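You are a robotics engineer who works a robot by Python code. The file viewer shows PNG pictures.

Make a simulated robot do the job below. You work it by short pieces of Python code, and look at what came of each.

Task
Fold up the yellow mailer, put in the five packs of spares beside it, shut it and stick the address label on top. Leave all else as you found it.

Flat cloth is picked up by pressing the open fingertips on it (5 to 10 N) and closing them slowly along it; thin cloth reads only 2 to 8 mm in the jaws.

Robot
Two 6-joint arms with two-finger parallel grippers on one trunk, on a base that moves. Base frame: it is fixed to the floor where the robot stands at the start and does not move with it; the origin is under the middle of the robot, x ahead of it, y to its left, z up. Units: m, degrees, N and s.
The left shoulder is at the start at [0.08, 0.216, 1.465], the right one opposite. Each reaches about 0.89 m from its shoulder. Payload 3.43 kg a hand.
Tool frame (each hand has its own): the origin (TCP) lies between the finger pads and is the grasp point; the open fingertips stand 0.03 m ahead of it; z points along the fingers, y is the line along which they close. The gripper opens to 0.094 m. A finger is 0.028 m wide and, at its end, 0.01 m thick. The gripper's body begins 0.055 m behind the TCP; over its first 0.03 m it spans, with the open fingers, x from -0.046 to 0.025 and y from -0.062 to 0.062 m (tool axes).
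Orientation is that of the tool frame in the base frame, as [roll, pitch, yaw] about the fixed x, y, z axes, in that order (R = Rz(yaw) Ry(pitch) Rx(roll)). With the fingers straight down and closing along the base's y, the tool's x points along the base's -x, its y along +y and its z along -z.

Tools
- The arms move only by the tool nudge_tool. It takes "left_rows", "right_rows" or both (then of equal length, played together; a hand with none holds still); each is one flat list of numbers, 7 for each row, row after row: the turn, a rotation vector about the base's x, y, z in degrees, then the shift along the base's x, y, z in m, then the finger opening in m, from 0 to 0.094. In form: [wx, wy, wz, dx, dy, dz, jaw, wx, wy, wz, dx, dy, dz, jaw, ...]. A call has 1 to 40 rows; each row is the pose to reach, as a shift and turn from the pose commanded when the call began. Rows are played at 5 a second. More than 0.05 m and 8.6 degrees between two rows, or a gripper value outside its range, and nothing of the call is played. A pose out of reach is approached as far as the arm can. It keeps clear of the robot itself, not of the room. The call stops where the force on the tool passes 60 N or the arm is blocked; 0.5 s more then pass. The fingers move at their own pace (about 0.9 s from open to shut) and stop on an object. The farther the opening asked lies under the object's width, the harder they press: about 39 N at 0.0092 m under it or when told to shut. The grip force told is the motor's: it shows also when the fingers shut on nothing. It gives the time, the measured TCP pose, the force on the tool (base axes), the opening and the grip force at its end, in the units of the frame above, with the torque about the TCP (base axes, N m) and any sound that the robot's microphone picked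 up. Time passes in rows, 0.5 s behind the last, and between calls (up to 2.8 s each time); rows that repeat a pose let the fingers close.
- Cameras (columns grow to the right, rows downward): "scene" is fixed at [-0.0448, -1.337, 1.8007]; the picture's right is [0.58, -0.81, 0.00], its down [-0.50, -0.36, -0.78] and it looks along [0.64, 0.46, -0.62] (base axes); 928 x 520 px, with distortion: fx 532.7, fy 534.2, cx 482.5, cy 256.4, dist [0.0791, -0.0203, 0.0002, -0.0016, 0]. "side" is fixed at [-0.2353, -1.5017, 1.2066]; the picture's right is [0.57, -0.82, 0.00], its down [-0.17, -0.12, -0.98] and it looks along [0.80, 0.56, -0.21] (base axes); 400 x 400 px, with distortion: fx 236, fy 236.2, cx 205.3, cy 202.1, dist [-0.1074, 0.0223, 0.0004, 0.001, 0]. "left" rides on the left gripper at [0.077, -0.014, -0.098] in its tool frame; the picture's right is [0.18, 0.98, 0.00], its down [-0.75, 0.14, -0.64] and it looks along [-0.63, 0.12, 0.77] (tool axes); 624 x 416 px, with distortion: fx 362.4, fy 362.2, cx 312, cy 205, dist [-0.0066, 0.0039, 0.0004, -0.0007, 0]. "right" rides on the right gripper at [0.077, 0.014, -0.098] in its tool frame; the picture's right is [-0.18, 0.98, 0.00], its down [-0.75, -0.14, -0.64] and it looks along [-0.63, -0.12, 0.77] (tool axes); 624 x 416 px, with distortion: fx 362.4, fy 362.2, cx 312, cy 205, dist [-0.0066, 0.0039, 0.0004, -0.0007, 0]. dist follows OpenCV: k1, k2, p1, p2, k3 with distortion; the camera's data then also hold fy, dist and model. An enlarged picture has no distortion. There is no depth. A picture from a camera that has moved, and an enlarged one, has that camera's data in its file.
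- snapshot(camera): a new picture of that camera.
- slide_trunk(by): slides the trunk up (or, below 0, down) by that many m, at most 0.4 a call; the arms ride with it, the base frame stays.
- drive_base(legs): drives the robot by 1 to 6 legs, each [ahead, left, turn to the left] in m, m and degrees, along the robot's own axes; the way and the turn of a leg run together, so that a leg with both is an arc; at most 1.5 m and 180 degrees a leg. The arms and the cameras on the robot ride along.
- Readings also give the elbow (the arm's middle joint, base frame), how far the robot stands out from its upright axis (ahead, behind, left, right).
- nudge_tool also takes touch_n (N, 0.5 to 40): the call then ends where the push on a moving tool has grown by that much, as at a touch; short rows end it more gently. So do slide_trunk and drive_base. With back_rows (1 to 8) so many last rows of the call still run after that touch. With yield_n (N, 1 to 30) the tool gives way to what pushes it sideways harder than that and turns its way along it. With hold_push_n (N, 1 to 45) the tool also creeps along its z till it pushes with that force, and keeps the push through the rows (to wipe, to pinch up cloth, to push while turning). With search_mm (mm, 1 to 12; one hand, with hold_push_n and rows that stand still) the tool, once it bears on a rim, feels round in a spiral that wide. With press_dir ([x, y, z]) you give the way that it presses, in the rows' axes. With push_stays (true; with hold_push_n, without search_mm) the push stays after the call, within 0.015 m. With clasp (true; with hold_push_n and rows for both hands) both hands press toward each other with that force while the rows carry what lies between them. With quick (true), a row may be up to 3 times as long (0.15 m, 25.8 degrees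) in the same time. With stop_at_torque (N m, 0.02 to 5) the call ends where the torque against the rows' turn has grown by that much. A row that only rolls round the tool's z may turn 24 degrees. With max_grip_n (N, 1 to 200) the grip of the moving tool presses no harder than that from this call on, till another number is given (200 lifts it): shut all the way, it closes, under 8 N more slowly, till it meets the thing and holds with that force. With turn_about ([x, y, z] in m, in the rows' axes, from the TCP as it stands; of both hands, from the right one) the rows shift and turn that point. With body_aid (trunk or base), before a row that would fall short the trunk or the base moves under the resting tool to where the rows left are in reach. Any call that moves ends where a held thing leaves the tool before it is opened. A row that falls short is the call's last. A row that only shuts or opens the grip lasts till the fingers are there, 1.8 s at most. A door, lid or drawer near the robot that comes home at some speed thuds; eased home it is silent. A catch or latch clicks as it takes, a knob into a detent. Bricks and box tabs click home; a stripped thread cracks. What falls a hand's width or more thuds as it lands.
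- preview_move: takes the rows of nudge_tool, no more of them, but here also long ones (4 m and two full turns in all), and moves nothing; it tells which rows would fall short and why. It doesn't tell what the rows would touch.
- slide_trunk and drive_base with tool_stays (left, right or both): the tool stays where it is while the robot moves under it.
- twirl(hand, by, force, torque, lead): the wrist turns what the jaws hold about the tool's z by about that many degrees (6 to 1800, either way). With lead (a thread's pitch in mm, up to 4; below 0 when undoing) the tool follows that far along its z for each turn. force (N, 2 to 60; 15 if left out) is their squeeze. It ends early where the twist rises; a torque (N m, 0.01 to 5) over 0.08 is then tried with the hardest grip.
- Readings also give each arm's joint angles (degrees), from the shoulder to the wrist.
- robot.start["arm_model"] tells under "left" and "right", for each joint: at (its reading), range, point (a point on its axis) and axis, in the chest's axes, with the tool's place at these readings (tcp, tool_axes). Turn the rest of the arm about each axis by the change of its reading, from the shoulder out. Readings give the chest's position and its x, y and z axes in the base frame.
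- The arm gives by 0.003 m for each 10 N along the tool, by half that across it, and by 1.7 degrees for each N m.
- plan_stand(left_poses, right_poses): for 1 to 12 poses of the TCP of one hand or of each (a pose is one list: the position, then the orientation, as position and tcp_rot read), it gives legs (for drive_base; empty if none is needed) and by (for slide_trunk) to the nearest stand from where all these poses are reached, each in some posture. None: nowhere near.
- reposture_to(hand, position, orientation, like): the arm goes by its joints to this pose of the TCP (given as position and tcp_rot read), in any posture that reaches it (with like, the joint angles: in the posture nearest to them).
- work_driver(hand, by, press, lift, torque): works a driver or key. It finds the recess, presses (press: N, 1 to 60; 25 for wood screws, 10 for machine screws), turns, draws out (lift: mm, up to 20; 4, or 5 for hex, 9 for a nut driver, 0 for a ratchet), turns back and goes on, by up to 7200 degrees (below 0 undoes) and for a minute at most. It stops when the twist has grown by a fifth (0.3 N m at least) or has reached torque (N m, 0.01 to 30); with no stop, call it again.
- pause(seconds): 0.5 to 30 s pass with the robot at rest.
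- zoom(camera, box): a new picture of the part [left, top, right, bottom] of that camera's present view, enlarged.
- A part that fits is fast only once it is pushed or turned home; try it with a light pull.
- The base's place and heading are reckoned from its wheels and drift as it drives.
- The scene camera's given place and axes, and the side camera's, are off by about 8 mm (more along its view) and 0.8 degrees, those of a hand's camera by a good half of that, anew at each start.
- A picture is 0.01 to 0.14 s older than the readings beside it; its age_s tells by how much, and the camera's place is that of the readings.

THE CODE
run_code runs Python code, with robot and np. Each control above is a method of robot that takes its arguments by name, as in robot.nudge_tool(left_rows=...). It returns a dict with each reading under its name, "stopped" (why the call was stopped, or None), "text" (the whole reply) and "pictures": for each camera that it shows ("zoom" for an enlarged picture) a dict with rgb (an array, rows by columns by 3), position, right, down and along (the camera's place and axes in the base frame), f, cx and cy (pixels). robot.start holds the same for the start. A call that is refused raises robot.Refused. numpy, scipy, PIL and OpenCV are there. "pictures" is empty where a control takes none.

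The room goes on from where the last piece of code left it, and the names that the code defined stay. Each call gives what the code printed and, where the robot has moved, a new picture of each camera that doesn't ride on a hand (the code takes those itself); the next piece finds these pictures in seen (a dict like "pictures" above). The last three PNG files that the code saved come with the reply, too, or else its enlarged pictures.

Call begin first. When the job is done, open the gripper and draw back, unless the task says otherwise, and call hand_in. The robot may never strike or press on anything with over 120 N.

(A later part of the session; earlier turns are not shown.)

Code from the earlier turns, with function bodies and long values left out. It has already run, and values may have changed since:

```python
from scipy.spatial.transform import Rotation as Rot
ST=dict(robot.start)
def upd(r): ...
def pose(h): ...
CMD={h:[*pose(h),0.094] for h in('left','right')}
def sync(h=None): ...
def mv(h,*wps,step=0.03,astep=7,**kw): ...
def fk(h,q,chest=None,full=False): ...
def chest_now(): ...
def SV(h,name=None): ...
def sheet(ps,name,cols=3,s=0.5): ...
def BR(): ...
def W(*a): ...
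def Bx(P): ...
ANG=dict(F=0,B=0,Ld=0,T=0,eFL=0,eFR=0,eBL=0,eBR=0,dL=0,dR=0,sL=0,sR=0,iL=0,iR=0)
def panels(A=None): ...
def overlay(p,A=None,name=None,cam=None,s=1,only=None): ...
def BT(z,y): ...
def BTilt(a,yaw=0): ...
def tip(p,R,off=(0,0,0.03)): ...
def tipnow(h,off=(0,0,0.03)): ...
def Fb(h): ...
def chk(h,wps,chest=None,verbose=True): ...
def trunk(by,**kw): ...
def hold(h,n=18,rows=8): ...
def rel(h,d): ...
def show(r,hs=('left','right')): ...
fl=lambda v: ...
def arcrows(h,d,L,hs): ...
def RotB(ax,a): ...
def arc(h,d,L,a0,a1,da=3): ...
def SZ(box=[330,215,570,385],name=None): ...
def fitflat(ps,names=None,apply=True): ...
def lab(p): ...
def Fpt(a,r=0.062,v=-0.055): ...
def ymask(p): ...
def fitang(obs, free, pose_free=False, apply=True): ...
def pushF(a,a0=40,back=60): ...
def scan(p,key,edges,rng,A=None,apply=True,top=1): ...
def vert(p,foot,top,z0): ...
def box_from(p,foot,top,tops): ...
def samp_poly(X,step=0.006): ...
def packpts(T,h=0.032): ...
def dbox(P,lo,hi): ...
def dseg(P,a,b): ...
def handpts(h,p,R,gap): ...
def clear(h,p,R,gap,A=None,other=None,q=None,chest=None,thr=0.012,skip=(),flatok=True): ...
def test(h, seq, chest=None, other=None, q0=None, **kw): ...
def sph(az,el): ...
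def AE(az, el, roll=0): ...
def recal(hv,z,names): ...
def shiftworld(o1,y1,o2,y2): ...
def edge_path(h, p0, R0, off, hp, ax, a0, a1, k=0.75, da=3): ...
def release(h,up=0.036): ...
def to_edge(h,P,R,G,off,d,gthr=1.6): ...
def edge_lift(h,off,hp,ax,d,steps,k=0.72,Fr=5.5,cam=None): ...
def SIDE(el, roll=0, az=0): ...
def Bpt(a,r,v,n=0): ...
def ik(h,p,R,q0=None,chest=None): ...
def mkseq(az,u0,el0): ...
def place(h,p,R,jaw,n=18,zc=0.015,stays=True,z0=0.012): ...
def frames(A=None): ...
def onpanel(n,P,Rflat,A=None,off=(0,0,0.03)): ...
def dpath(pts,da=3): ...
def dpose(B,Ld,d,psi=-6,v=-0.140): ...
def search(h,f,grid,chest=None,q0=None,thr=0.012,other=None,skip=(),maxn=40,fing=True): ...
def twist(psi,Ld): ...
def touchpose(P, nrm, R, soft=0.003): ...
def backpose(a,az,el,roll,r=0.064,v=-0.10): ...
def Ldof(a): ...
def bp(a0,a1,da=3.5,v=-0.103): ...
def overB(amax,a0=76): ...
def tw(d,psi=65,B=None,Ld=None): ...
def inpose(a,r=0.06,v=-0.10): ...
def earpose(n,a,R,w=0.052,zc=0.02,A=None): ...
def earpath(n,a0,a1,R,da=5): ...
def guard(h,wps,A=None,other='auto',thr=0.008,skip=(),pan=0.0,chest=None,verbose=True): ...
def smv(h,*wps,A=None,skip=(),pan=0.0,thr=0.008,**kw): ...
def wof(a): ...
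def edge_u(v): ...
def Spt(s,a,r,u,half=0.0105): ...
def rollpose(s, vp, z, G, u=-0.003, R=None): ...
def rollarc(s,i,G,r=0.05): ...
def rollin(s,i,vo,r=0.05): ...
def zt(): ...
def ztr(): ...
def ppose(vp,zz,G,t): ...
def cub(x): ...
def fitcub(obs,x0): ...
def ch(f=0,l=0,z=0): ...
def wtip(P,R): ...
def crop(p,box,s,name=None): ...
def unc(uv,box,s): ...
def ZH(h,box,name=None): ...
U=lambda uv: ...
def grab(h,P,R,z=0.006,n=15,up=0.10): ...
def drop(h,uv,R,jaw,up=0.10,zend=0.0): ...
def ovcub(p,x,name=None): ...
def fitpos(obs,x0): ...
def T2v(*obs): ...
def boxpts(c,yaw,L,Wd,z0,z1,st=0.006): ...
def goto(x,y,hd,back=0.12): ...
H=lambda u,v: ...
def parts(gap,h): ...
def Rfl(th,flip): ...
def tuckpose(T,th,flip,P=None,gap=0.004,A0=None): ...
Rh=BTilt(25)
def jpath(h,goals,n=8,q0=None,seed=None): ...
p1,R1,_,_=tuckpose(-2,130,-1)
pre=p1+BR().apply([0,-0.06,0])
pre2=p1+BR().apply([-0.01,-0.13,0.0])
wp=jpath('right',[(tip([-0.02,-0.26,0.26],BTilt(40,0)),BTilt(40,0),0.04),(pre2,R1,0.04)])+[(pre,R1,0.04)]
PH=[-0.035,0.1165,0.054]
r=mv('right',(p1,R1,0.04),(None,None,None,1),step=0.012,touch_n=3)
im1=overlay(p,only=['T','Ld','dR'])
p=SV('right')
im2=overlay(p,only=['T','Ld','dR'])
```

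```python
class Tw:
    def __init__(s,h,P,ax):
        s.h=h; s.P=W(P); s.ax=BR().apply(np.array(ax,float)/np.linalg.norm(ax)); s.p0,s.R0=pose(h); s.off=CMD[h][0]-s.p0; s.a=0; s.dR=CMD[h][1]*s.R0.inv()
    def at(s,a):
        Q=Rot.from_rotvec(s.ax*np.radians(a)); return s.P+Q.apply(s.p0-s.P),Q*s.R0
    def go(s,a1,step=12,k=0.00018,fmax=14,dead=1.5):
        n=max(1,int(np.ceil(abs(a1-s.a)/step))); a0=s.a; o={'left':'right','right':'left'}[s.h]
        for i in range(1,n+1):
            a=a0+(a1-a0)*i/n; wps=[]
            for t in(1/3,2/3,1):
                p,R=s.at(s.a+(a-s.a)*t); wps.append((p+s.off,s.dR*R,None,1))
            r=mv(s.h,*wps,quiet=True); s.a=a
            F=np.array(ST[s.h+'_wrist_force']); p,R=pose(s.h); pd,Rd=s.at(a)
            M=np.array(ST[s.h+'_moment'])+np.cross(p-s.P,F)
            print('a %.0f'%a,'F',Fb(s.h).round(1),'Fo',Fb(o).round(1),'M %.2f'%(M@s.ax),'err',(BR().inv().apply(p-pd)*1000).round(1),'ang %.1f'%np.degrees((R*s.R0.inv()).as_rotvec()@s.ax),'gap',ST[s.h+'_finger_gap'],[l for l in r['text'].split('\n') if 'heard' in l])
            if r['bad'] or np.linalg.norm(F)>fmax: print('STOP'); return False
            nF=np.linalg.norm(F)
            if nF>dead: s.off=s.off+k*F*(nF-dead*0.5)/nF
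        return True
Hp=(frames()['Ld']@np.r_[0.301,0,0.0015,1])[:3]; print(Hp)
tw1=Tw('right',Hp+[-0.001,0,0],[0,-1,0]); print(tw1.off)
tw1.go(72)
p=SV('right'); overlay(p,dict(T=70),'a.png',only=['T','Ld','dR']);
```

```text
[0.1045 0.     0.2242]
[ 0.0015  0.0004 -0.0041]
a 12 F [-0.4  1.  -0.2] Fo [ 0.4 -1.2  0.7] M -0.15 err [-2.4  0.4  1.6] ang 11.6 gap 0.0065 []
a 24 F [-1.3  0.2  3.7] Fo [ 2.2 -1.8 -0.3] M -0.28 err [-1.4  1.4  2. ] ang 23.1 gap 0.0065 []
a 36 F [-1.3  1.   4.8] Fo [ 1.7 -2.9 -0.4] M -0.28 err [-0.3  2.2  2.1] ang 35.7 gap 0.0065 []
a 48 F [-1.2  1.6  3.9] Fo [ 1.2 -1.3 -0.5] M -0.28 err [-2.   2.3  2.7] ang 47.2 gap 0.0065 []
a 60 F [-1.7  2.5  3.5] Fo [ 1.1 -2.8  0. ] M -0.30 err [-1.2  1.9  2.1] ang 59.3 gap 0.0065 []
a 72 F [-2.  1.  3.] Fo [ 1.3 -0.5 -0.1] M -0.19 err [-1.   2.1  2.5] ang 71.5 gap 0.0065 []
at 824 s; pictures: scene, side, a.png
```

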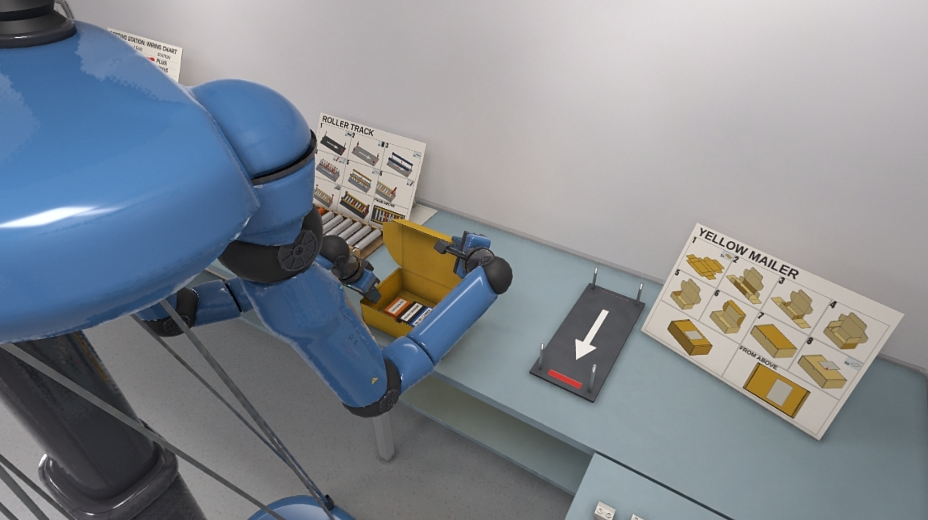

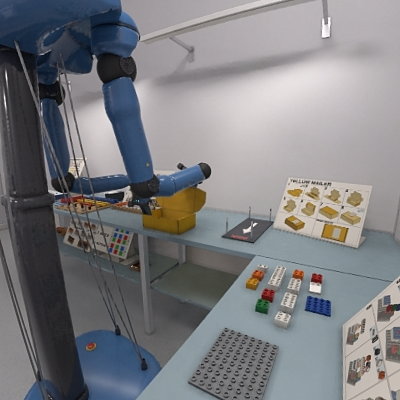

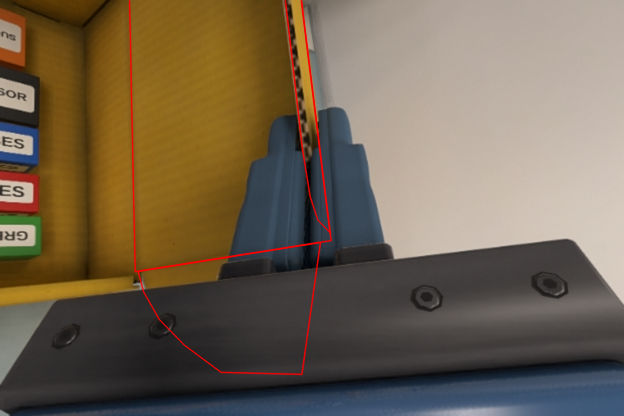

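```python
tw1.go(103)
tw1.go(68)
```

```text
a 82 F [-1.3 -0.5  2.6] Fo [ 1.3 -1.3  0. ] M -0.14 err [-3.1  1.1  2.8] ang 82.1 gap 0.0065 []
a 93 F [-1.6  0.9  1.7] Fo [ 1.5 -0.7  0. ] M -0.21 err [-2.9  2.4  2.3] ang 92.4 gap 0.0065 []
a 103 F [-1.5 -0.5  2. ] Fo [1.4 0.8 0.3] M -0.25 err [-2.6  1.6  1.6] ang 102.7 gap 0.0065 []
a 91 F [-0.7 -0.3 -0.3] Fo [ 0.6 -0.6 -0.1] M -0.07 err [-2.2  3.   2.5] ang 90.7 gap 0.0065 []
a 80 F [-0.1  0.5  1. ] Fo [ 1.1 -1.1  0.2] M -0.06 err [-2.9  0.6  2.7] ang 79.0 gap 0.0063 []
a 68 F [ 0.5  0.1 -0.2] Fo [ 0.5 -0.6  0.5] M -0.06 err [-2.3  1.9  2.6] ang 67.4 gap 0.0064 []
at 830 s; pictures: scene, side
```

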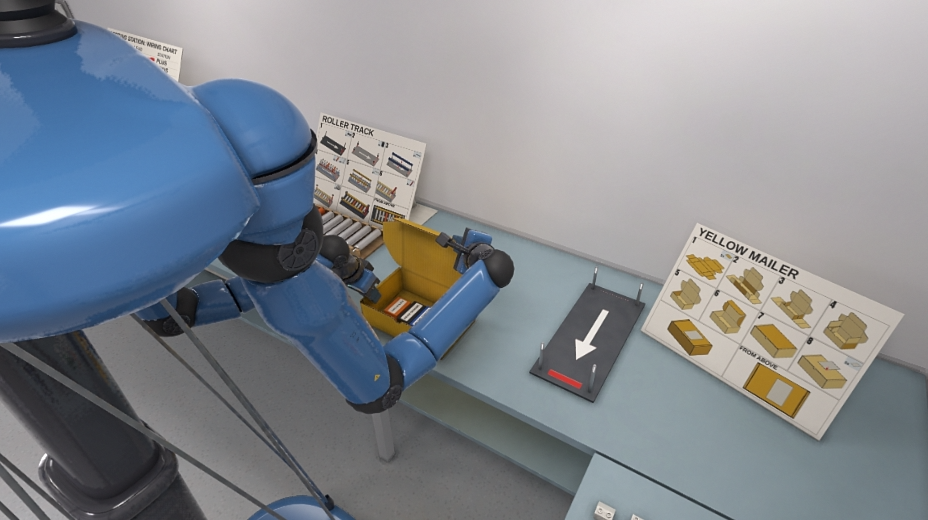

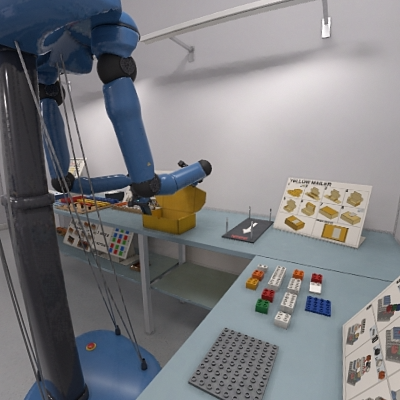

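```python
mv('right',(None,None,0.05,1),(None,None,0.05,4)); sync('right')
p_,R_=pose('right')
mv('right',(p_-R_.apply([0,0,0.07]),None,None),(None,None,None,2),step=0.015)
p=SV('right'); overlay(p,dict(T=62),'a.png',only=['T','Ld','dR'],s=2); vt=p
```

```text
R tip [ 0.0689 -0.0738  0.2475] rot [113.5, -25.5, 138.7] F [-0.1 -0.1  0. ] gap 0.0501 g 0.0 q [  6   9   0  94  62 -70  51]
R tip [ 0.031  -0.1276  0.273 ] rot [113.2, -25.5, 138.8] F [0.5 0.2 0.6] gap 0.0501 g 0.0 q [ 15   6   0 103  64 -80  52]
at 834 s; pictures: scene, side, a.png
```

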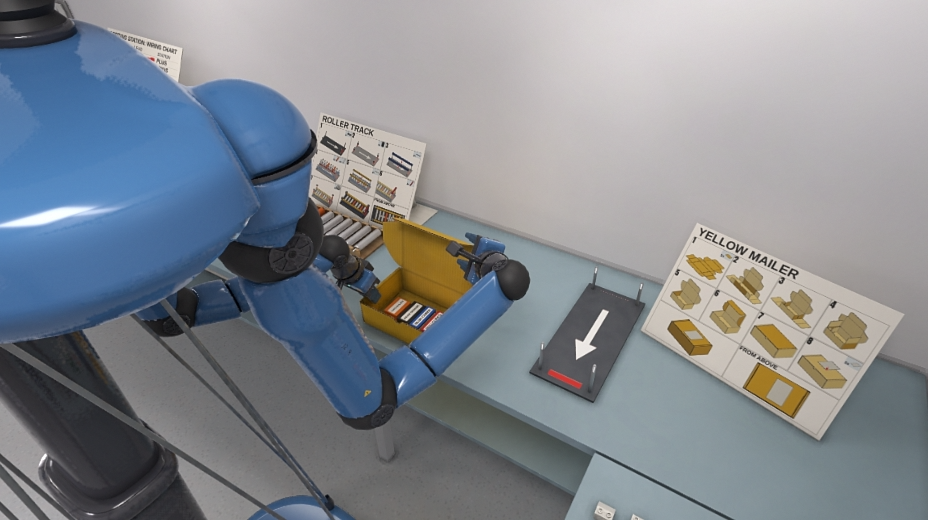

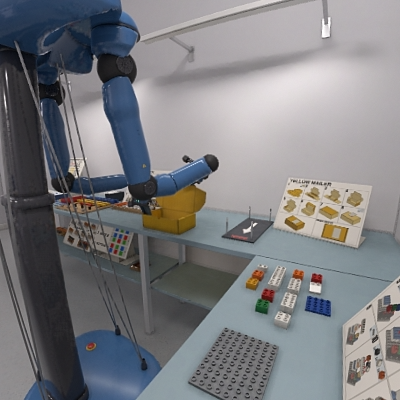

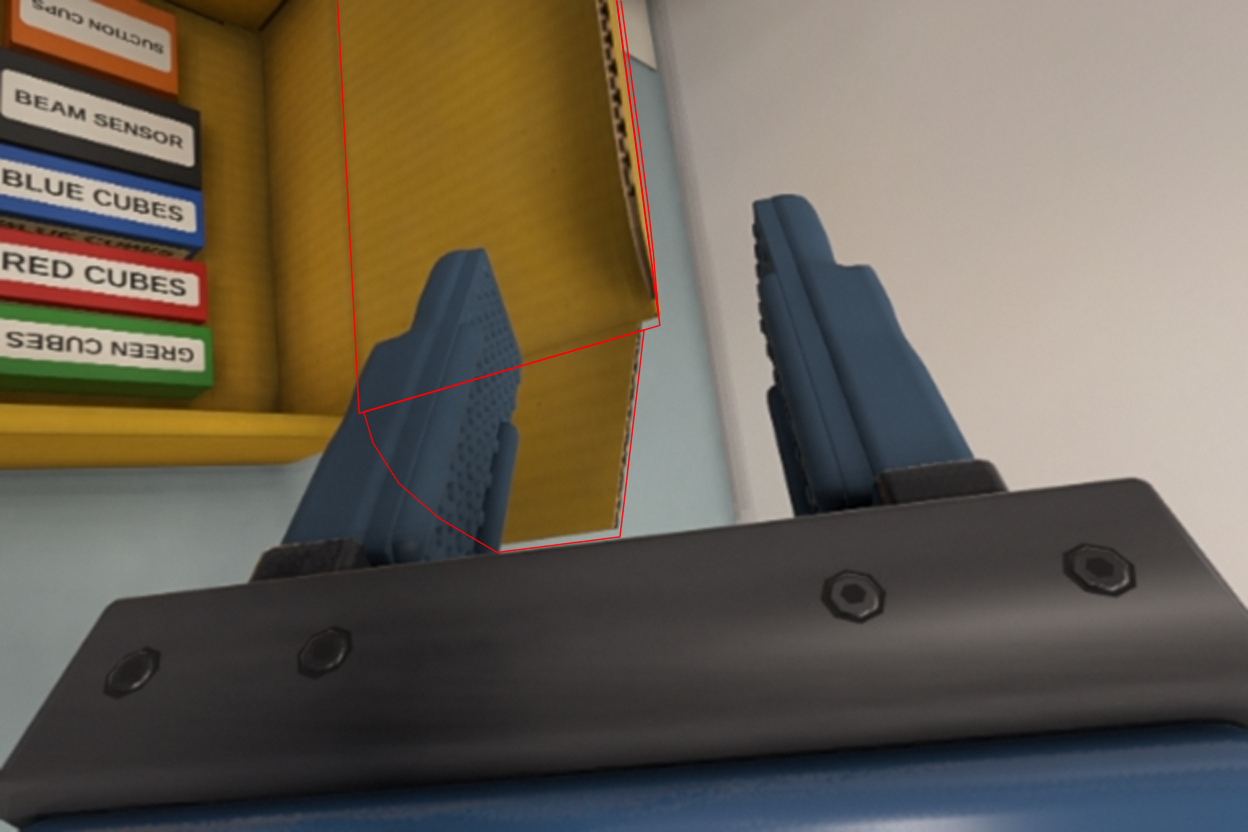

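```python
ANG.update(T=64.0)
def dustpose(side,d,th,flip,c=(0.252,0.158),gap=0.004,A0=None):
    s=-1 if side=='R' else 1; t=th if side=='R' else -th
    P=np.array([c[0],s*c[1],0.0015])+0.014*np.array([np.cos(np.radians(t)),np.sin(np.radians(t)),0])
    A=dict(A0 or {}); A['d'+side]=d; p,R=onpanel('d'+side,P,Rfl(t,flip),A); return p,R,gap,A
oth=('left',*pose('left'),0.013)
c0,A0=chest_now()
for dmax in(128,100):
  for f,z in((0,0),(0.06,0),(0,-0.08),(0.06,-0.08)):
    print(dmax,'chest',f,z,end=' ')
    search('right',lambda th,fl_:[dustpose('R',d,th,fl_) for d in np.linspace(-6,dmax,6)],[(90,105,120,135,150),(1,-1)],chest=ch(f,0,z),other=oth,fing=False,thr=0.006)
for th in(105,120,135):
    print(th); test('right',[dustpose('R',d,th,-1) for d in(-6,30,60,90,110,128)],other=oth,thr=0.025)
```

```text
128 chest 0 0 0 []
128 chest 0.06 0 0 []
128 chest 0 -0.08 0 []
128 chest 0.06 -0.08 0 []
100 chest 0 0 0 []
100 chest 0.06 0 2 [(120, 1), (135, 1)]
100 chest 0 -0.08 1 [(135, 1)]
100 chest 0.06 -0.08 1 [(105, 1)]
105
[ 0.099 -0.144  0.172] q [ 15  50  12  65 -95  67] FAIL 0.048 ['dR/fing 2']
[ 0.078 -0.14   0.175] q [ 16  19  67  71 -79  98]  ['dR/fing 2']
[ 0.066 -0.127  0.178] q [  5  -1  95  52 -46 127]  ['dR/fing 2']
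[ 0.061 -0.11   0.178] q [ -8  -6 100   9 -28 172] FAIL 0.041 ['dR/fing 2']
[ 0.063 -0.098  0.178] q [ -8  -5  97   9 -23 172] FAIL 0.113 ['dR/fing 2']
[ 0.069 -0.089  0.177] q [ -8  -4  92  10 -16 172] FAIL 0.177 ['dR/fing 2', 'OTHER/wrist -13']
120
[ 0.098 -0.146  0.168] q [ 12  54  12  53 -93  68] FAIL 0.028 ['dR/fing 2']
[ 0.077 -0.141  0.172] q [ 13  20  74  55 -84 110]  ['dR/fing 2']
[ 0.064 -0.128  0.174] q [  3   4  98  33 -62 143]  ['dR/fing 2']
[ 0.059 -0.11   0.175] q [ -7  -1 103   8 -51 172] FAIL 0.048 ['dR/fing 2']
[ 0.062 -0.098  0.175] q [ -7  -1 101   7 -47 172] FAIL 0.120 ['T/body 23', 'dR/fing 2']
[ 0.067 -0.088  0.174] q [ -6   0  98   8 -41 172] FAIL 0.183 ['T/body2 1', 'dR/fing 2']
135
[ 0.098 -0.148  0.165] q [  9  57  12  41 -91  71] FAIL 0.011 ['dR/fing 2']
[ 0.076 -0.143  0.169] q [  9  23  76  40 -91 117]  ['dR/fing 2']
[ 0.062 -0.129  0.172] q [  0  10  97  22 -78 152]  ['dR/fing 2']
[ 0.057 -0.11   0.173] q [ -7   7 102   6 -72 172] FAIL 0.053 ['T/body 21', 'dR/fing 2']
[ 0.059 -0.097  0.172] q [ -7   7 101   5 -70 172] FAIL 0.125 ['T/body 2', 'dR/fing 2']
[ 0.065 -0.087  0.171] q [ -7   8  99   4 -68 172] FAIL 0.189 ['T/body -10', 'dR/fing 2']
at 834 s; pictures: none, as the robot has not moved
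```

```python
for th,c,f,z in((115,(0.252,0.158),0.06,-0.03),(125,(0.24,0.158),0.06,-0.03),(135,(0.24,0.158),0.0,-0.07),(135,(0.252,0.158),0.05,-0.0)):
    print(th,c,f,z); test('right',[dustpose('R',d,th,1,c) for d in(-6,30,60,90,105,118,128)],other=oth,thr=0.025,chest=ch(f,0,z))
```

```text
115 (0.252, 0.158) 0.06 -0.03
[ 0.099 -0.145  0.169] q [  15   41   37   60 -108 -102]  ['dR/fing 2']
[ 0.078 -0.141  0.173] q [ 16   9  91  59 -88 -67]  ['dR/fing 2']
[ 0.065 -0.128  0.175] q [  5  -7 113  36 -62 -37]  ['dR/fing 2']
[ 0.06  -0.11   0.176] q [-20 -10 116 -19 -55  22]  ['dR/fing 2']
[ 0.061 -0.101  0.176] q [-30  -5 111 -40 -67  45]  ['dR/fing 2']
[ 0.064 -0.093  0.176] q [-36   2 103 -50 -79  58]  ['T/lump 15', 'dR/fing 2']
[ 0.068 -0.088  0.175] q [-38   9  95 -56 -88  66]  ['T/lump 3', 'dR/fing 2', 'OTHER/cam 0']
125 (0.24, 0.158) 0.06 -0.03
[ 0.096 -0.146  0.156] q [  13   38   46   52 -108  -99]  ['dR/fing 2']
[ 0.075 -0.142  0.159] q [ 13  11  92  50 -92 -63]  ['dR/fing 2']
[ 0.061 -0.128  0.162] q [  3  -3 112  28 -72 -31]  ['dR/fing 2']
[ 0.057 -0.11   0.163] q [-19  -6 116 -13 -67  18]  ['T/lump 24', 'dR/fing 2']
[ 0.058 -0.101  0.162] q [-28  -1 111 -31 -76  39]  ['T/lump 14', 'dR/fing 2']
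[ 0.061 -0.093  0.162] q [-33   5 103 -41 -85  53]  ['T/lump 2', 'dR/fing 2']
[ 0.064 -0.088  0.161] q [-35  10  96 -46 -92  62]  ['T/lump -4', 'dR/fing 2', 'OTHER/cam 2']
135 (0.24, 0.158) 0.0 -0.07
[ 0.096 -0.148  0.154] q [   9   51   33   43 -105  -99]  ['dR/fing 2']
[ 0.073 -0.143  0.158] q [  9  24  85  40 -98 -56]  ['dR/fing 2']
[ 0.06  -0.129  0.16 ] q [  0  13 105  22 -88 -25]  ['dR/fing 2']
[ 0.055 -0.11   0.161] q [-15  10 109  -8 -85  12]  ['T/lump 9', 'dR/fing 2']
[ 0.056 -0.1    0.161] q [-21  14 104 -21 -89  29]  ['T/lump 2', 'dR/fing 2']
[ 0.059 -0.092  0.16 ] q [-26  18  97 -30 -94  43]  ['T/lump -5', 'dR/fing 2']
[ 0.063 -0.087  0.16 ] q [-28  23  90 -36 -98  53]  ['T/lump -11', 'dR/fing 2', 'OTHER/cam 20']
135 (0.252, 0.158) 0.05 -0.0
[ 0.098 -0.148  0.165] q [  10   39   45   42 -105  -99]  ['dR/fing 2']
[ 0.076 -0.143  0.169] q [ 10  15  89  40 -94 -61]  ['dR/fing 2']
[ 0.062 -0.129  0.172] q [  0   3 107  22 -80 -28]  ['dR/fing 2']
[ 0.057 -0.11   0.173] q [-17   1 110  -9 -77  15]  ['T/lump 17', 'dR/fing 2']
[ 0.058 -0.1    0.173] q [-24   4 106 -23 -82  34]  ['T/body 6', 'dR/fing 2']
[ 0.061 -0.092  0.172] q [-29   9  99 -31 -89  49]  ['T/body -7', 'dR/fing 2']
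[ 0.065 -0.087  0.171] q [-31  14  92 -36 -94  59]  ['T/body -12', 'dR/fing 2']
at 834 s; pictures: none, as the robot has not moved
```

```python
mv('left',(None,None,0.036,1),(None,None,0.036,4),quiet=True); sync('left')
smv('left',(tip([-0.05,0.1175,0.095],Rh),Rh,0.036),(tip([-0.075,0.1175,0.17],Rh),Rh,0.036),(None,None,None,1))
p_,R_=pose('right')
wp=[(p_+BR().apply([-0.02,-0.06,0.0]),R_,0.04)]
wp+=jpath('right',[(tip([-0.04,-0.26,0.24],BTilt(35,0)),BTilt(35,0),0.04)],q0=ik('right',wp[0][0],R_)[0],seed=[5,0,0,120,0,-90,0])
smv('right',*wp,(None,None,None,1),pan=0.005)
r=upd(robot.drive_base(legs=[[0.06,0,0]])); sync(); print(r['stopped'],r['robot x, y, heading'])
trunk(-0.03); show(ST)
zb=SZ([340,185,520,370]); overlay(zb,name='a.png');
```

```text
L tip [-0.0756  0.1189  0.1692] rot [179.7, 25.3, -175.6] F [ 1.   0.  -0.7] gap 0.0362 g 0.1 q [-20  -6   0 120  -9 -91  20]
R tip [-0.0433 -0.2597  0.2399] rot [179.9, 34.9, -175.2] F [ 0.   0.6 -0.9] gap 0.04 g 0.0 q [ 10  -4   0 128   7 -90 -10]
None [0.1899, -0.6467, 3.3]
chest [0.1878, -0.6484, 1.4189]
L tip [-0.0161  0.1178  0.1399] rot [179.9, 25.2, -175.4] F [ 0.4 -0.2 -0.8] gap 0.0362 g 0.1 q [-20  -6   0 120  -9 -91  20]
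R tip [ 0.018  -0.26    0.2113] rot [-179.8, 34.8, -175.1] F [ 0.2 -0.  -0.1] gap 0.04 g 0.1 q [ 10  -4   0 128   6 -90 -10]
at 844 s; pictures: scene, side, a.png
```

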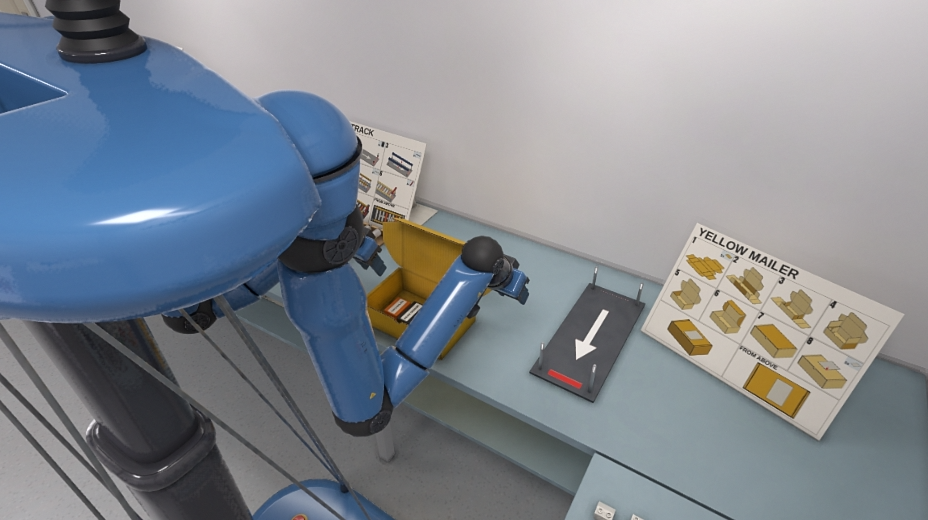

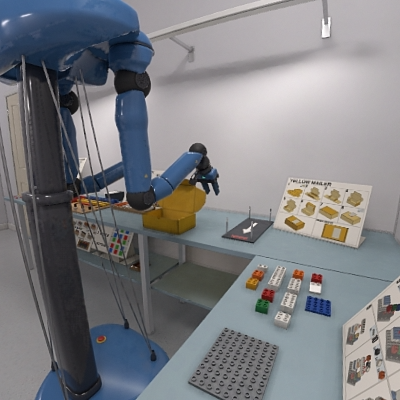

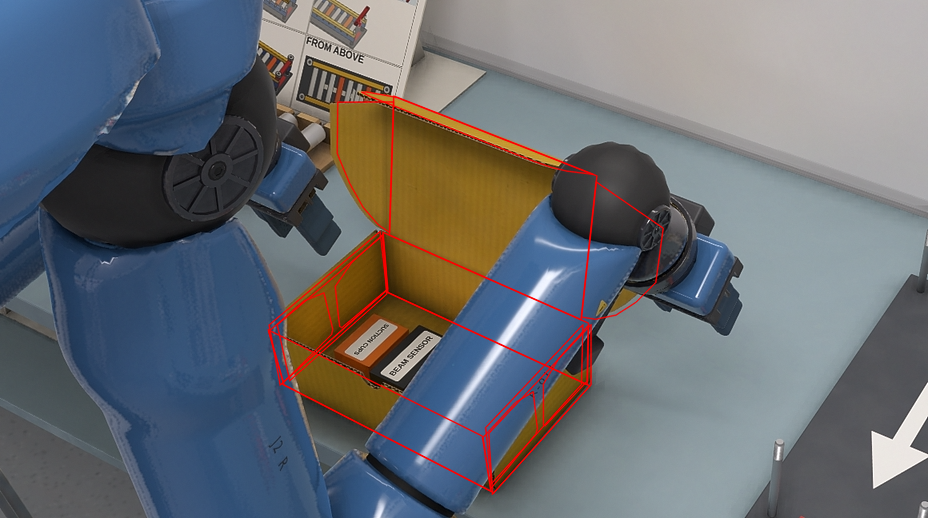

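```python
fitang([(zb,'dL',5,(331,103.5)),(zb,'Ld',2,(387,98))],['Ld'])
PH=[-0.04,0.1172,0.054]; Rh=BTilt(25)
smv('left',(tip([-0.05,0.1172,0.095],Rh),Rh,0.036),(None,None,None,1))
r=mv('left',(tip(PH,Rh),Rh,0.036),(None,None,None,1),step=0.01,touch_n=4); assert not r['stopped']
mv('left',(None,None,0.0,1),(None,None,0.0,6),max_grip_n=25)
cR=(0.248,0.158)
p1,R1,_,_=dustpose('R',-6,115,1,cR)
pre=p1+BR().apply([0,-0.06,0.0]); pre2=p1+BR().apply([-0.01,-0.10,0.03])
oth=('left',*pose('left'),0.013)
test('right',[(pre2,R1,0.04),(pre,R1,0.04)]+[dustpose('R',d,115,1,cR) for d in(-6,60,90,110,120,128)],other=oth,thr=0.025)
```

```text
{'Ld': -4.6} [] res [1.2 0.8 0.1 1.1]
L tip [-0.0481  0.116   0.0947] rot [179.9, 25.2, -175.4] F [-0.4  0.5  0.1] gap 0.0362 g 0.1 q [-23 -12   0 118 -10 -83  24]
L tip [-0.0406  0.1171  0.0521] rot [180.0, 25.0, -175.4] F [-1.   0.3  0.5] gap 0.0362 g 0.1 q [-22 -12   0 110 -10 -76  24]
L tip [-0.0403  0.117   0.0525] rot [-179.9, 25.0, -175.4] F [-0.7  0.6  0.6] gap 0.0129 g 23.7 q [-22 -12   0 110 -10 -76  24]
[ 0.083 -0.245  0.197] q [  25   46   32   56 -115 -111] FAIL 0.007 []
[ 0.093 -0.205  0.167] q [  21   44   30   56 -110 -111]  []
[ 0.093 -0.145  0.167] q [  15   37   44   61 -108 -103]  ['dR/fing 2']
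[ 0.059 -0.128  0.17 ] q [  5  -9 112  39 -57 -42]  ['dR/fing 2']
[ 0.054 -0.11   0.171] q [-21 -12 116 -22 -49  26]  ['dR/fing 2']
[ 0.056 -0.098  0.171] q [-34  -4 108 -48 -68  55]  ['T/lump 24', 'dR/fing 2']
[ 0.059 -0.092  0.17 ] q [-38   2 101 -55 -78  64]  ['T/lump 13', 'dR/fing 2', 'OTHER/cam 20']
[ 0.061 -0.088  0.17 ] q [-39   7  94 -58 -86  70]  ['T/lump 2', 'dR/fing 2', 'OTHER/cam 0']
at 850 s; pictures: scene, side
```

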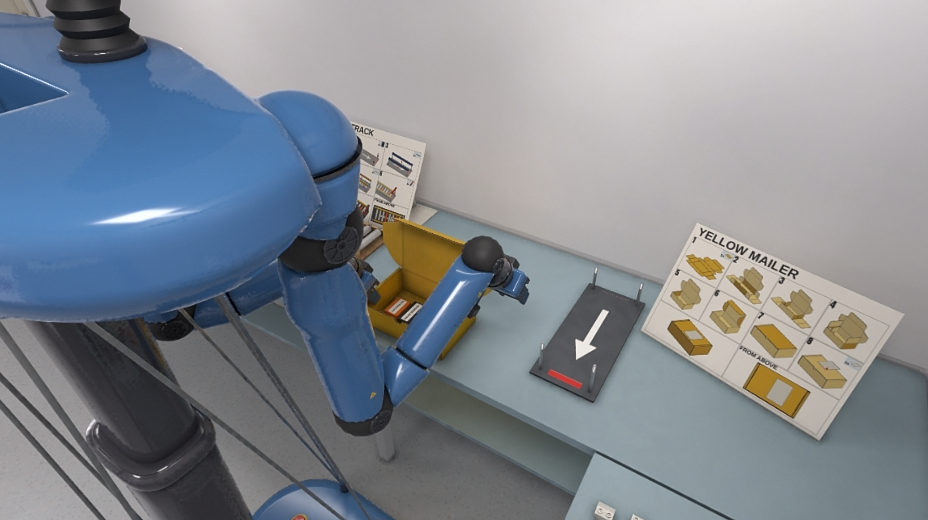

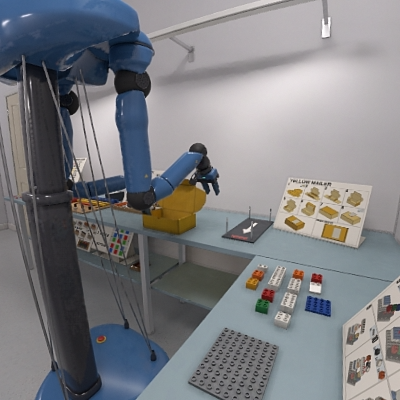

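```python
pre=p1+BR().apply([0,-0.06,0.005])
wp=jpath('right',[(pre,R1,0.05)])
print([Bx(w[0]+w[1].apply([0,0,.03])).round(3).tolist() for w in wp])
if guard('right',wp,pan=0.005,thr=0.025,verbose=True): print('ok25')
smv('right',*wp,(None,None,None,2),pan=0.005,thr=0.012)
p=SV('right'); overlay(p,name='a.png',s=2,only=['T','Ld','dR','sR','B']);
```

```text
[[0.039, -0.252, 0.174], [0.055, -0.242, 0.145], [0.066, -0.233, 0.124], [0.075, -0.225, 0.112], [0.081, -0.217, 0.109], [0.085, -0.211, 0.114], [0.088, -0.207, 0.126], [0.091, -0.205, 0.146], [0.093, -0.205, 0.172]]
ok25
R tip [ 0.0927 -0.2062  0.1679] rot [164.4, 64.9, -93.8] F [-1.2 -0.2 -0.2] gap 0.0497 g 0.1 q [  21   44    0   30   57 -110 -111]
at 855 s; pictures: scene, side, a.png
```

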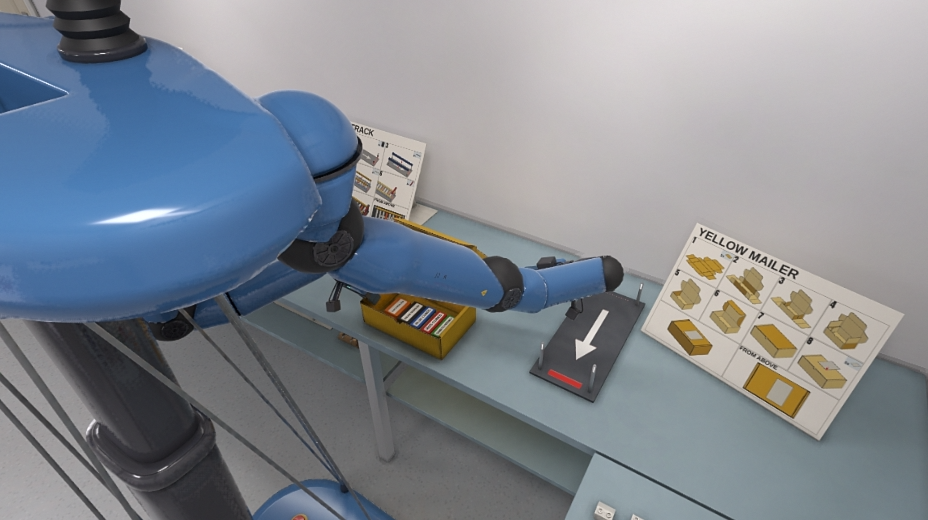

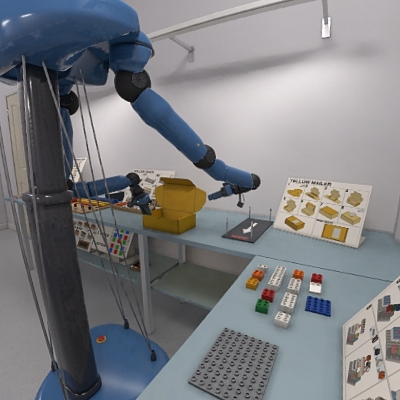

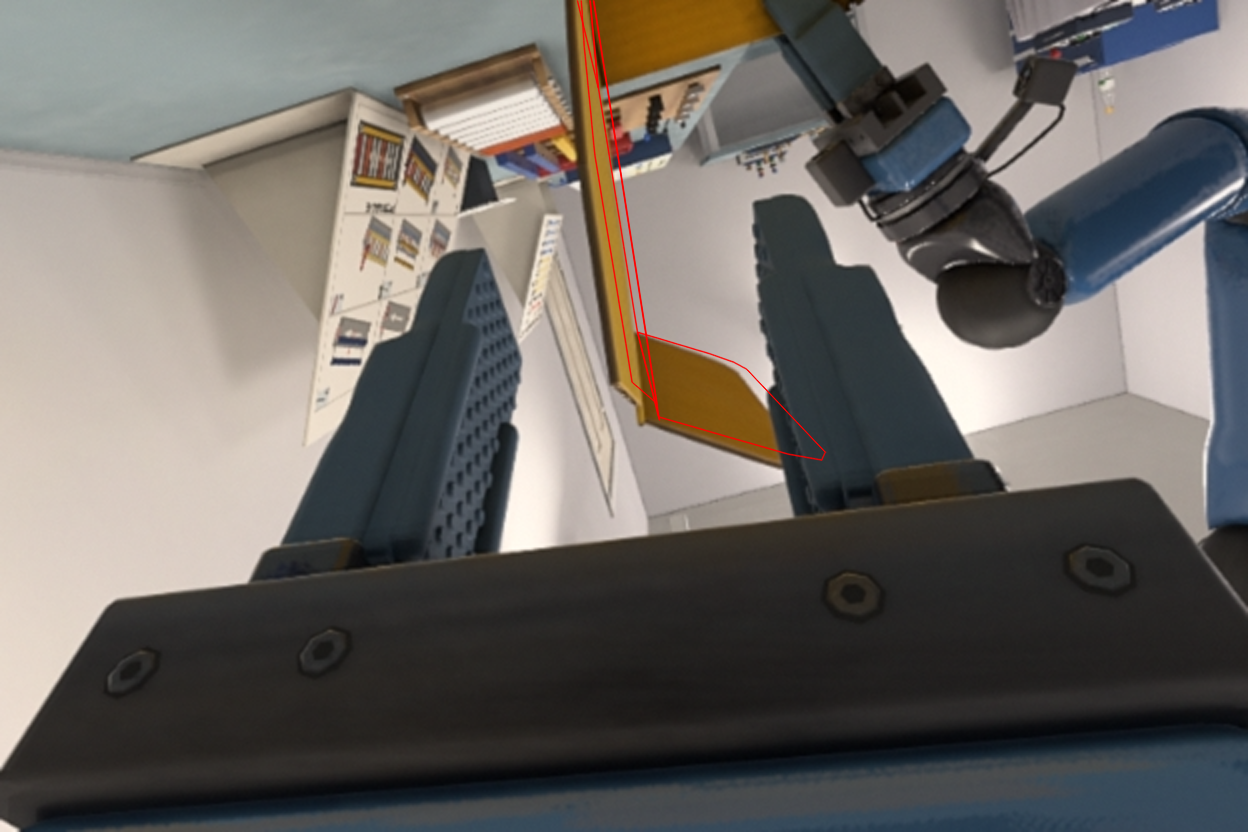

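```python
fitang([(p,'dR',5,H(616,384)),(p,'Ld',1,H(645,421))],['Ld','dR'])
p1,R1,_,_=dustpose('R',ANG['dR'],115,1,cR)
r=mv('right',(p1,R1,0.04),(None,None,None,1),step=0.012,touch_n=3); assert not r['stopped']
mv('right',(None,None,0.014,3),(None,None,0.0,1),(None,None,0.0,5),max_grip_n=200)
def crease(side):
    s=-1 if side=='R' else 1; T=frames()['Ld']
    return (T@np.r_[0.25,s*0.110,0.0015,1])[:3], s*T[:3,0]
print(crease('R'))
tw2=Tw('right',*crease('R')); print(tw2.off); d0=ANG['dR']
tw2.go(72)
```

```text
{'Ld': -6.5, 'dR': -6.0} [] res [-0.  -0.4  0.   0.2]
R tip [ 0.0969 -0.147   0.1652] rot [160.1, 64.5, -97.6] F [ 0.8 -0.5 -0.3] gap 0.04 g 0.1 q [  15   40    0   38   60 -108 -104]
R tip [ 0.0972 -0.1471  0.1657] rot [160.1, 64.5, -97.6] F [-0.3 -0.5  0.4] gap 0.0064 g 39.0 q [  15   40    0   38   60 -108 -103]
(array([ 0.0931, -0.11  ,  0.1744]), array([-0.1472, -0.    , -0.9891]))
[-0.0017  0.0018  0.0003]
a 12 F [ 0.8 -0.7  1.5] Fo [ 1.  -0.9  1.6] M -0.05 err [-1.1 -0.9  0.5] ang 11.8 gap 0.0064 []
a 24 F [-0.7  0.7 -1.3] Fo [-0.4 -1.1  0.7] M 0.01 err [-0.2  1.  -1.8] ang 23.7 gap 0.0064 []
a 36 F [ 0.3 -1.4  0.9] Fo [-0.9  0.4  1.1] M -0.04 err [-0.9  1.4  0.1] ang 35.6 gap 0.0064 []
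a 48 F [ 0.7 -1.3 -0.2] Fo [-0.3  0.7  1.2] M -0.08 err [-1.4  1.  -0.2] ang 47.9 gap 0.0064 []
a 60 F [ 0.3 -1.2  0.4] Fo [-0.7  1.2  1.9] M -0.10 err [-0.3  1.3  0.8] ang 59.9 gap 0.0064 []
a 72 F [-1.4 -0.8  3.2] Fo [1.4 0.6 0.4] M -0.04 err [-1.4  0.5 -0.1] ang 71.5 gap 0.0064 []
at 866 s; pictures: scene, side
```

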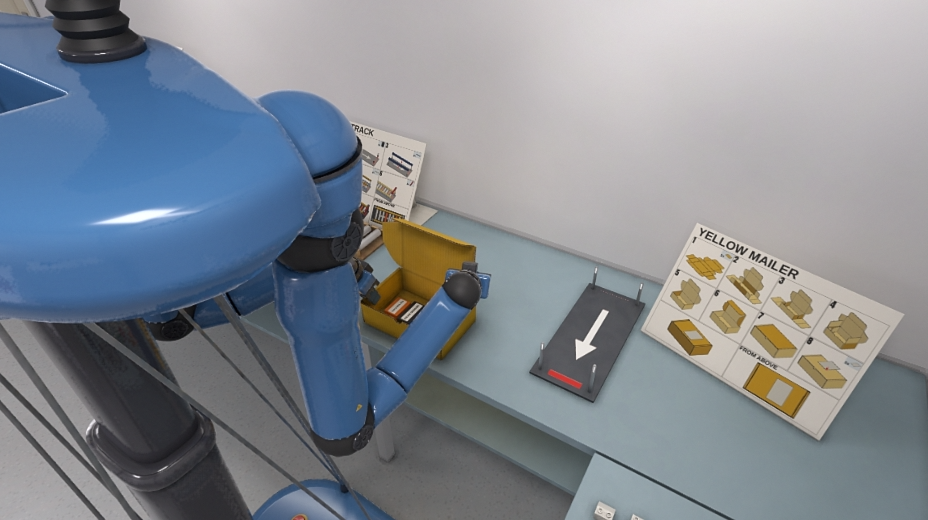

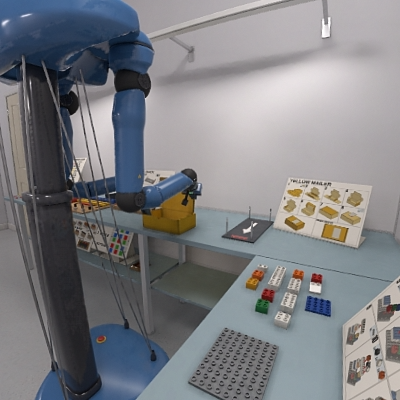

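```python
test('right',[(*tw2.at(a),0.006,dict(dR=a-6)) for a in(85,100,112,124,130)],other=oth,thr=0.035)
tw2.go(124,step=11)
p=SV('right'); overlay(p,dict(dR=118),name='a.png',only=['T','Ld','dR','sR','B']);
```

```text
[ 0.056 -0.119  0.172] q [-11 -13 117   3 -48  -1]  ['dR/fing 2']
[ 0.055 -0.109  0.172] q [-24 -10 115 -28 -54  32]  ['dR/fing 2']
[ 0.056 -0.101  0.172] q [-32  -6 110 -43 -66  49]  ['T/lump 30', 'dR/fing 2']
[ 0.059 -0.094  0.171] q [-37   1 102 -52 -78  60]  ['T/lump 18', 'dR/fing 2', 'OTHER/fore 29']
[ 0.06  -0.09   0.171] q [-38   5  98 -55 -83  65]  ['T/lump 10', 'dR/fing 2', 'OTHER/cam 9']
a 82 F [-0.1 -0.2  0.8] Fo [-1.3  0.2  0.2] M -0.08 err [-2.1  0.6 -0.2] ang 82.1 gap 0.0064 []
a 93 F [-0.5 -0.4  1. ] Fo [1.  0.5 0.3] M -0.09 err [ 0.1 -0.1  0.1] ang 92.3 gap 0.0064 []
a 103 F [-0.2 -0.7 -0.6] Fo [ 0.  -0.7  1.1] M -0.10 err [-0.5  0.3  0. ] ang 102.9 gap 0.0065 []
a 114 F [ 0.3 -0.4 -2.1] Fo [0.4 1.4 1.7] M -0.07 err [-1.8  1.8  1.5] ang 113.4 gap 0.0065 []
a 124 F [-0.7  0.4  0.6] Fo [1.  0.5 0.3] M -0.11 err [-1.8 -0.2  1.3] ang 123.6 gap 0.0064 []
at 872 s; pictures: scene, side, a.png
```

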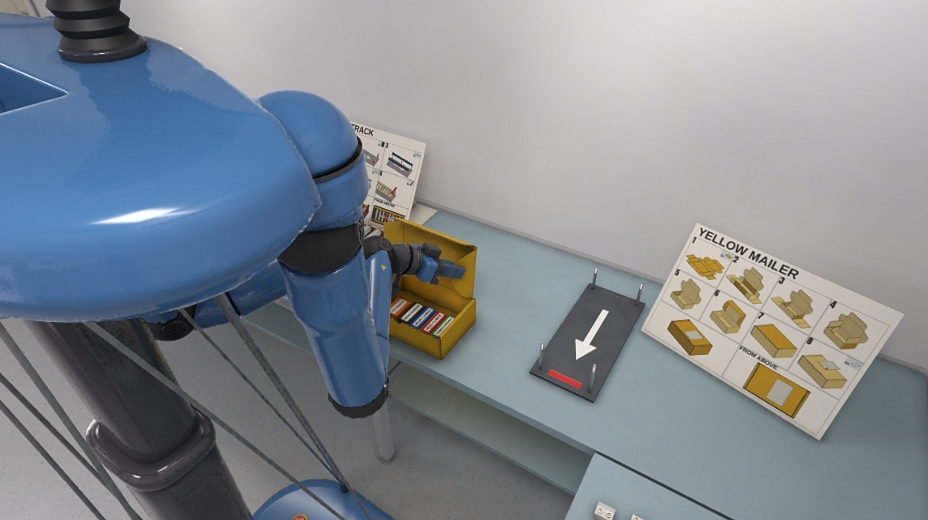

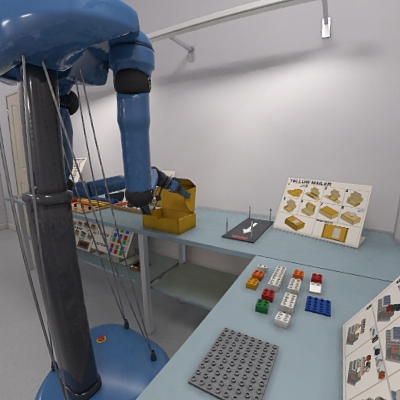

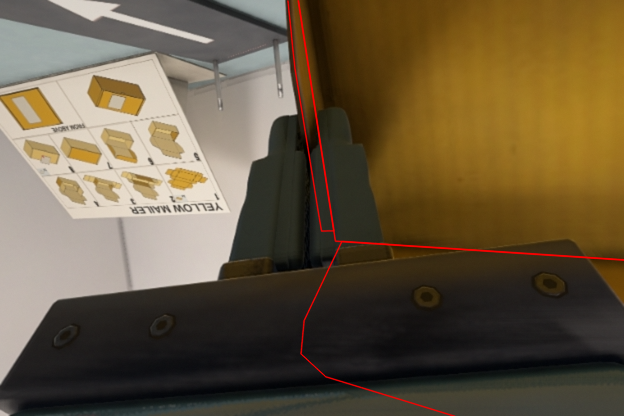

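```python
tw2.go(129,step=6)
tw2.go(94,step=12)
mv('right',(None,None,0.04,1),(None,None,0.04,4)); sync('right')
p_,R_=pose('right')
mv('right',(p_-R_.apply([0,0,0.06]),None,None),(None,None,None,2),step=0.015)
ANG['dR']=83
p=SV('right'); overlay(p,name='a.png',only=['T','Ld','dR','sR','B'],s=2);
```

```text
a 129 F [-0.5 -0.6 -1.6] Fo [-0.5 -0.9  0.7] M -0.10 err [-2.4  0.4  2.4] ang 128.3 gap 0.0064 []
a 117 F [0.4 0.8 2.4] Fo [0.  0.4 1.2] M -0.02 err [-1.7  1.   0.5] ang 116.9 gap 0.0064 []
a 106 F [-0.9  0.3  2.5] Fo [0.3 0.7 0.3] M -0.07 err [-0.6  0.5  1.5] ang 105.1 gap 0.0064 []
a 94 F [0.8 0.4 0.9] Fo [ 0.7 -0.1  0.1] M 0.02 err [-1.8  1.6  0.3] ang 93.8 gap 0.0064 []
R tip [ 0.0531 -0.1111  0.1721] rot [179.5, 56.6, -173.8] F [-0.8 -0.1 -1. ] gap 0.0399 g 0.1 q [-19 -12   0 117 -16 -50  20]
R tip [ 0.0028 -0.1149  0.207 ] rot [179.5, 56.6, -173.8] F [ 0.4 -0.   0.8] gap 0.0399 g 0.1 q [-22 -19   0 128 -18 -56  21]
at 879 s; pictures: scene, side, a.png
```

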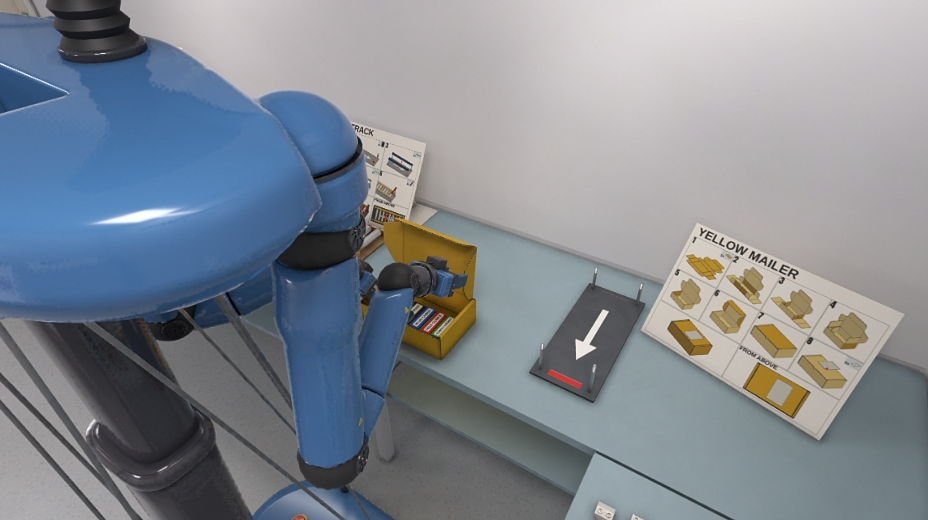

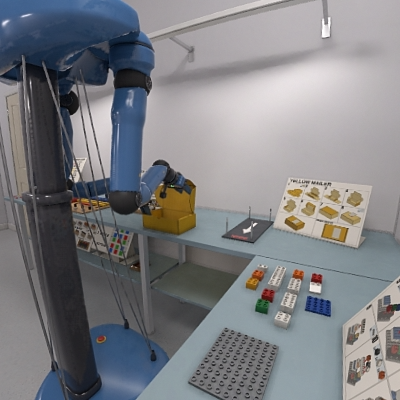

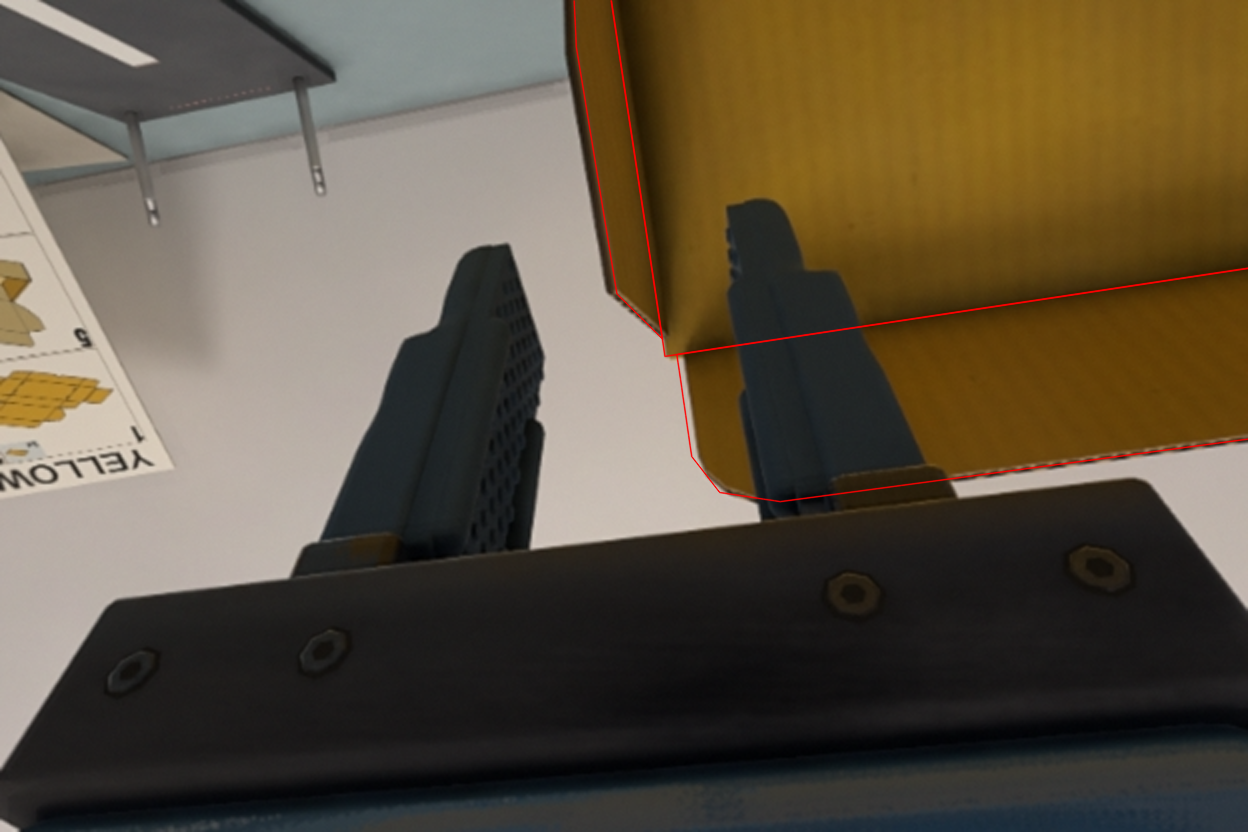

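```python
p_,R_=tw2.at(89)
r=mv('right',(p_+tw2.off,tw2.dR*R_,0.03),(None,None,None,1),step=0.012,touch_n=3,quiet=True); assert not r['stopped']
mv('right',(None,None,0.014,2),(None,None,0.0,1),(None,None,0.0,4),quiet=True); tw2.a=89
tw2.go(120,step=11)
p_,R_=pose('right'); yv=R_.apply([0,1,0]); yv*=np.sign(yv@BR().apply([0,1,0]))
pc_=CMD['right'][0].copy()
test('right',[(p_+yv*s,R_,0.03,dict(dR=134)) for s in(0.012,0.018,0.024,0.028)],other=oth,thr=0.035)
```

```text
a 99 F [0.1 0.6 0.8] Fo [ 0.6 -1.5  0.2] M -0.01 err [-0.6  1.5  1.4] ang 99.0 gap 0.0059 []
a 110 F [-0.1  0.4  1.5] Fo [ 0.2 -0.6  1.1] M -0.05 err [-0.6  2.1  1.7] ang 109.3 gap 0.0059 []
a 120 F [-1.6  0.5  2.8] Fo [ 1.1 -1.1  1.1] M -0.11 err [-2.1 -0.   1.4] ang 119.5 gap 0.0059 []
[ 0.06  -0.085  0.172] q [-36   0 104 -49 -74  57]  ['Ld/fing 17', 'T/lump 20', 'dR/fing 2', 'OTHER/fore 33']
[ 0.063 -0.079  0.172] q [-37   1 104 -50 -75  58]  ['Ld/fing 15', 'T/lump 18', 'dR/fing 8', 'OTHER/cam 29']
[ 0.065 -0.074  0.172] q [-37   1 103 -50 -75  58]  ['Ld/fing 12', 'T/lump 15', 'dR/fing 5', 'OTHER/cam 23']
[ 0.067 -0.07   0.171] q [-37   2 102 -50 -75  58]  ['Ld/fing 11', 'T/lump 14', 'dR/fing 2', 'OTHER/cam 19']
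at 887 s; pictures: scene, side
```

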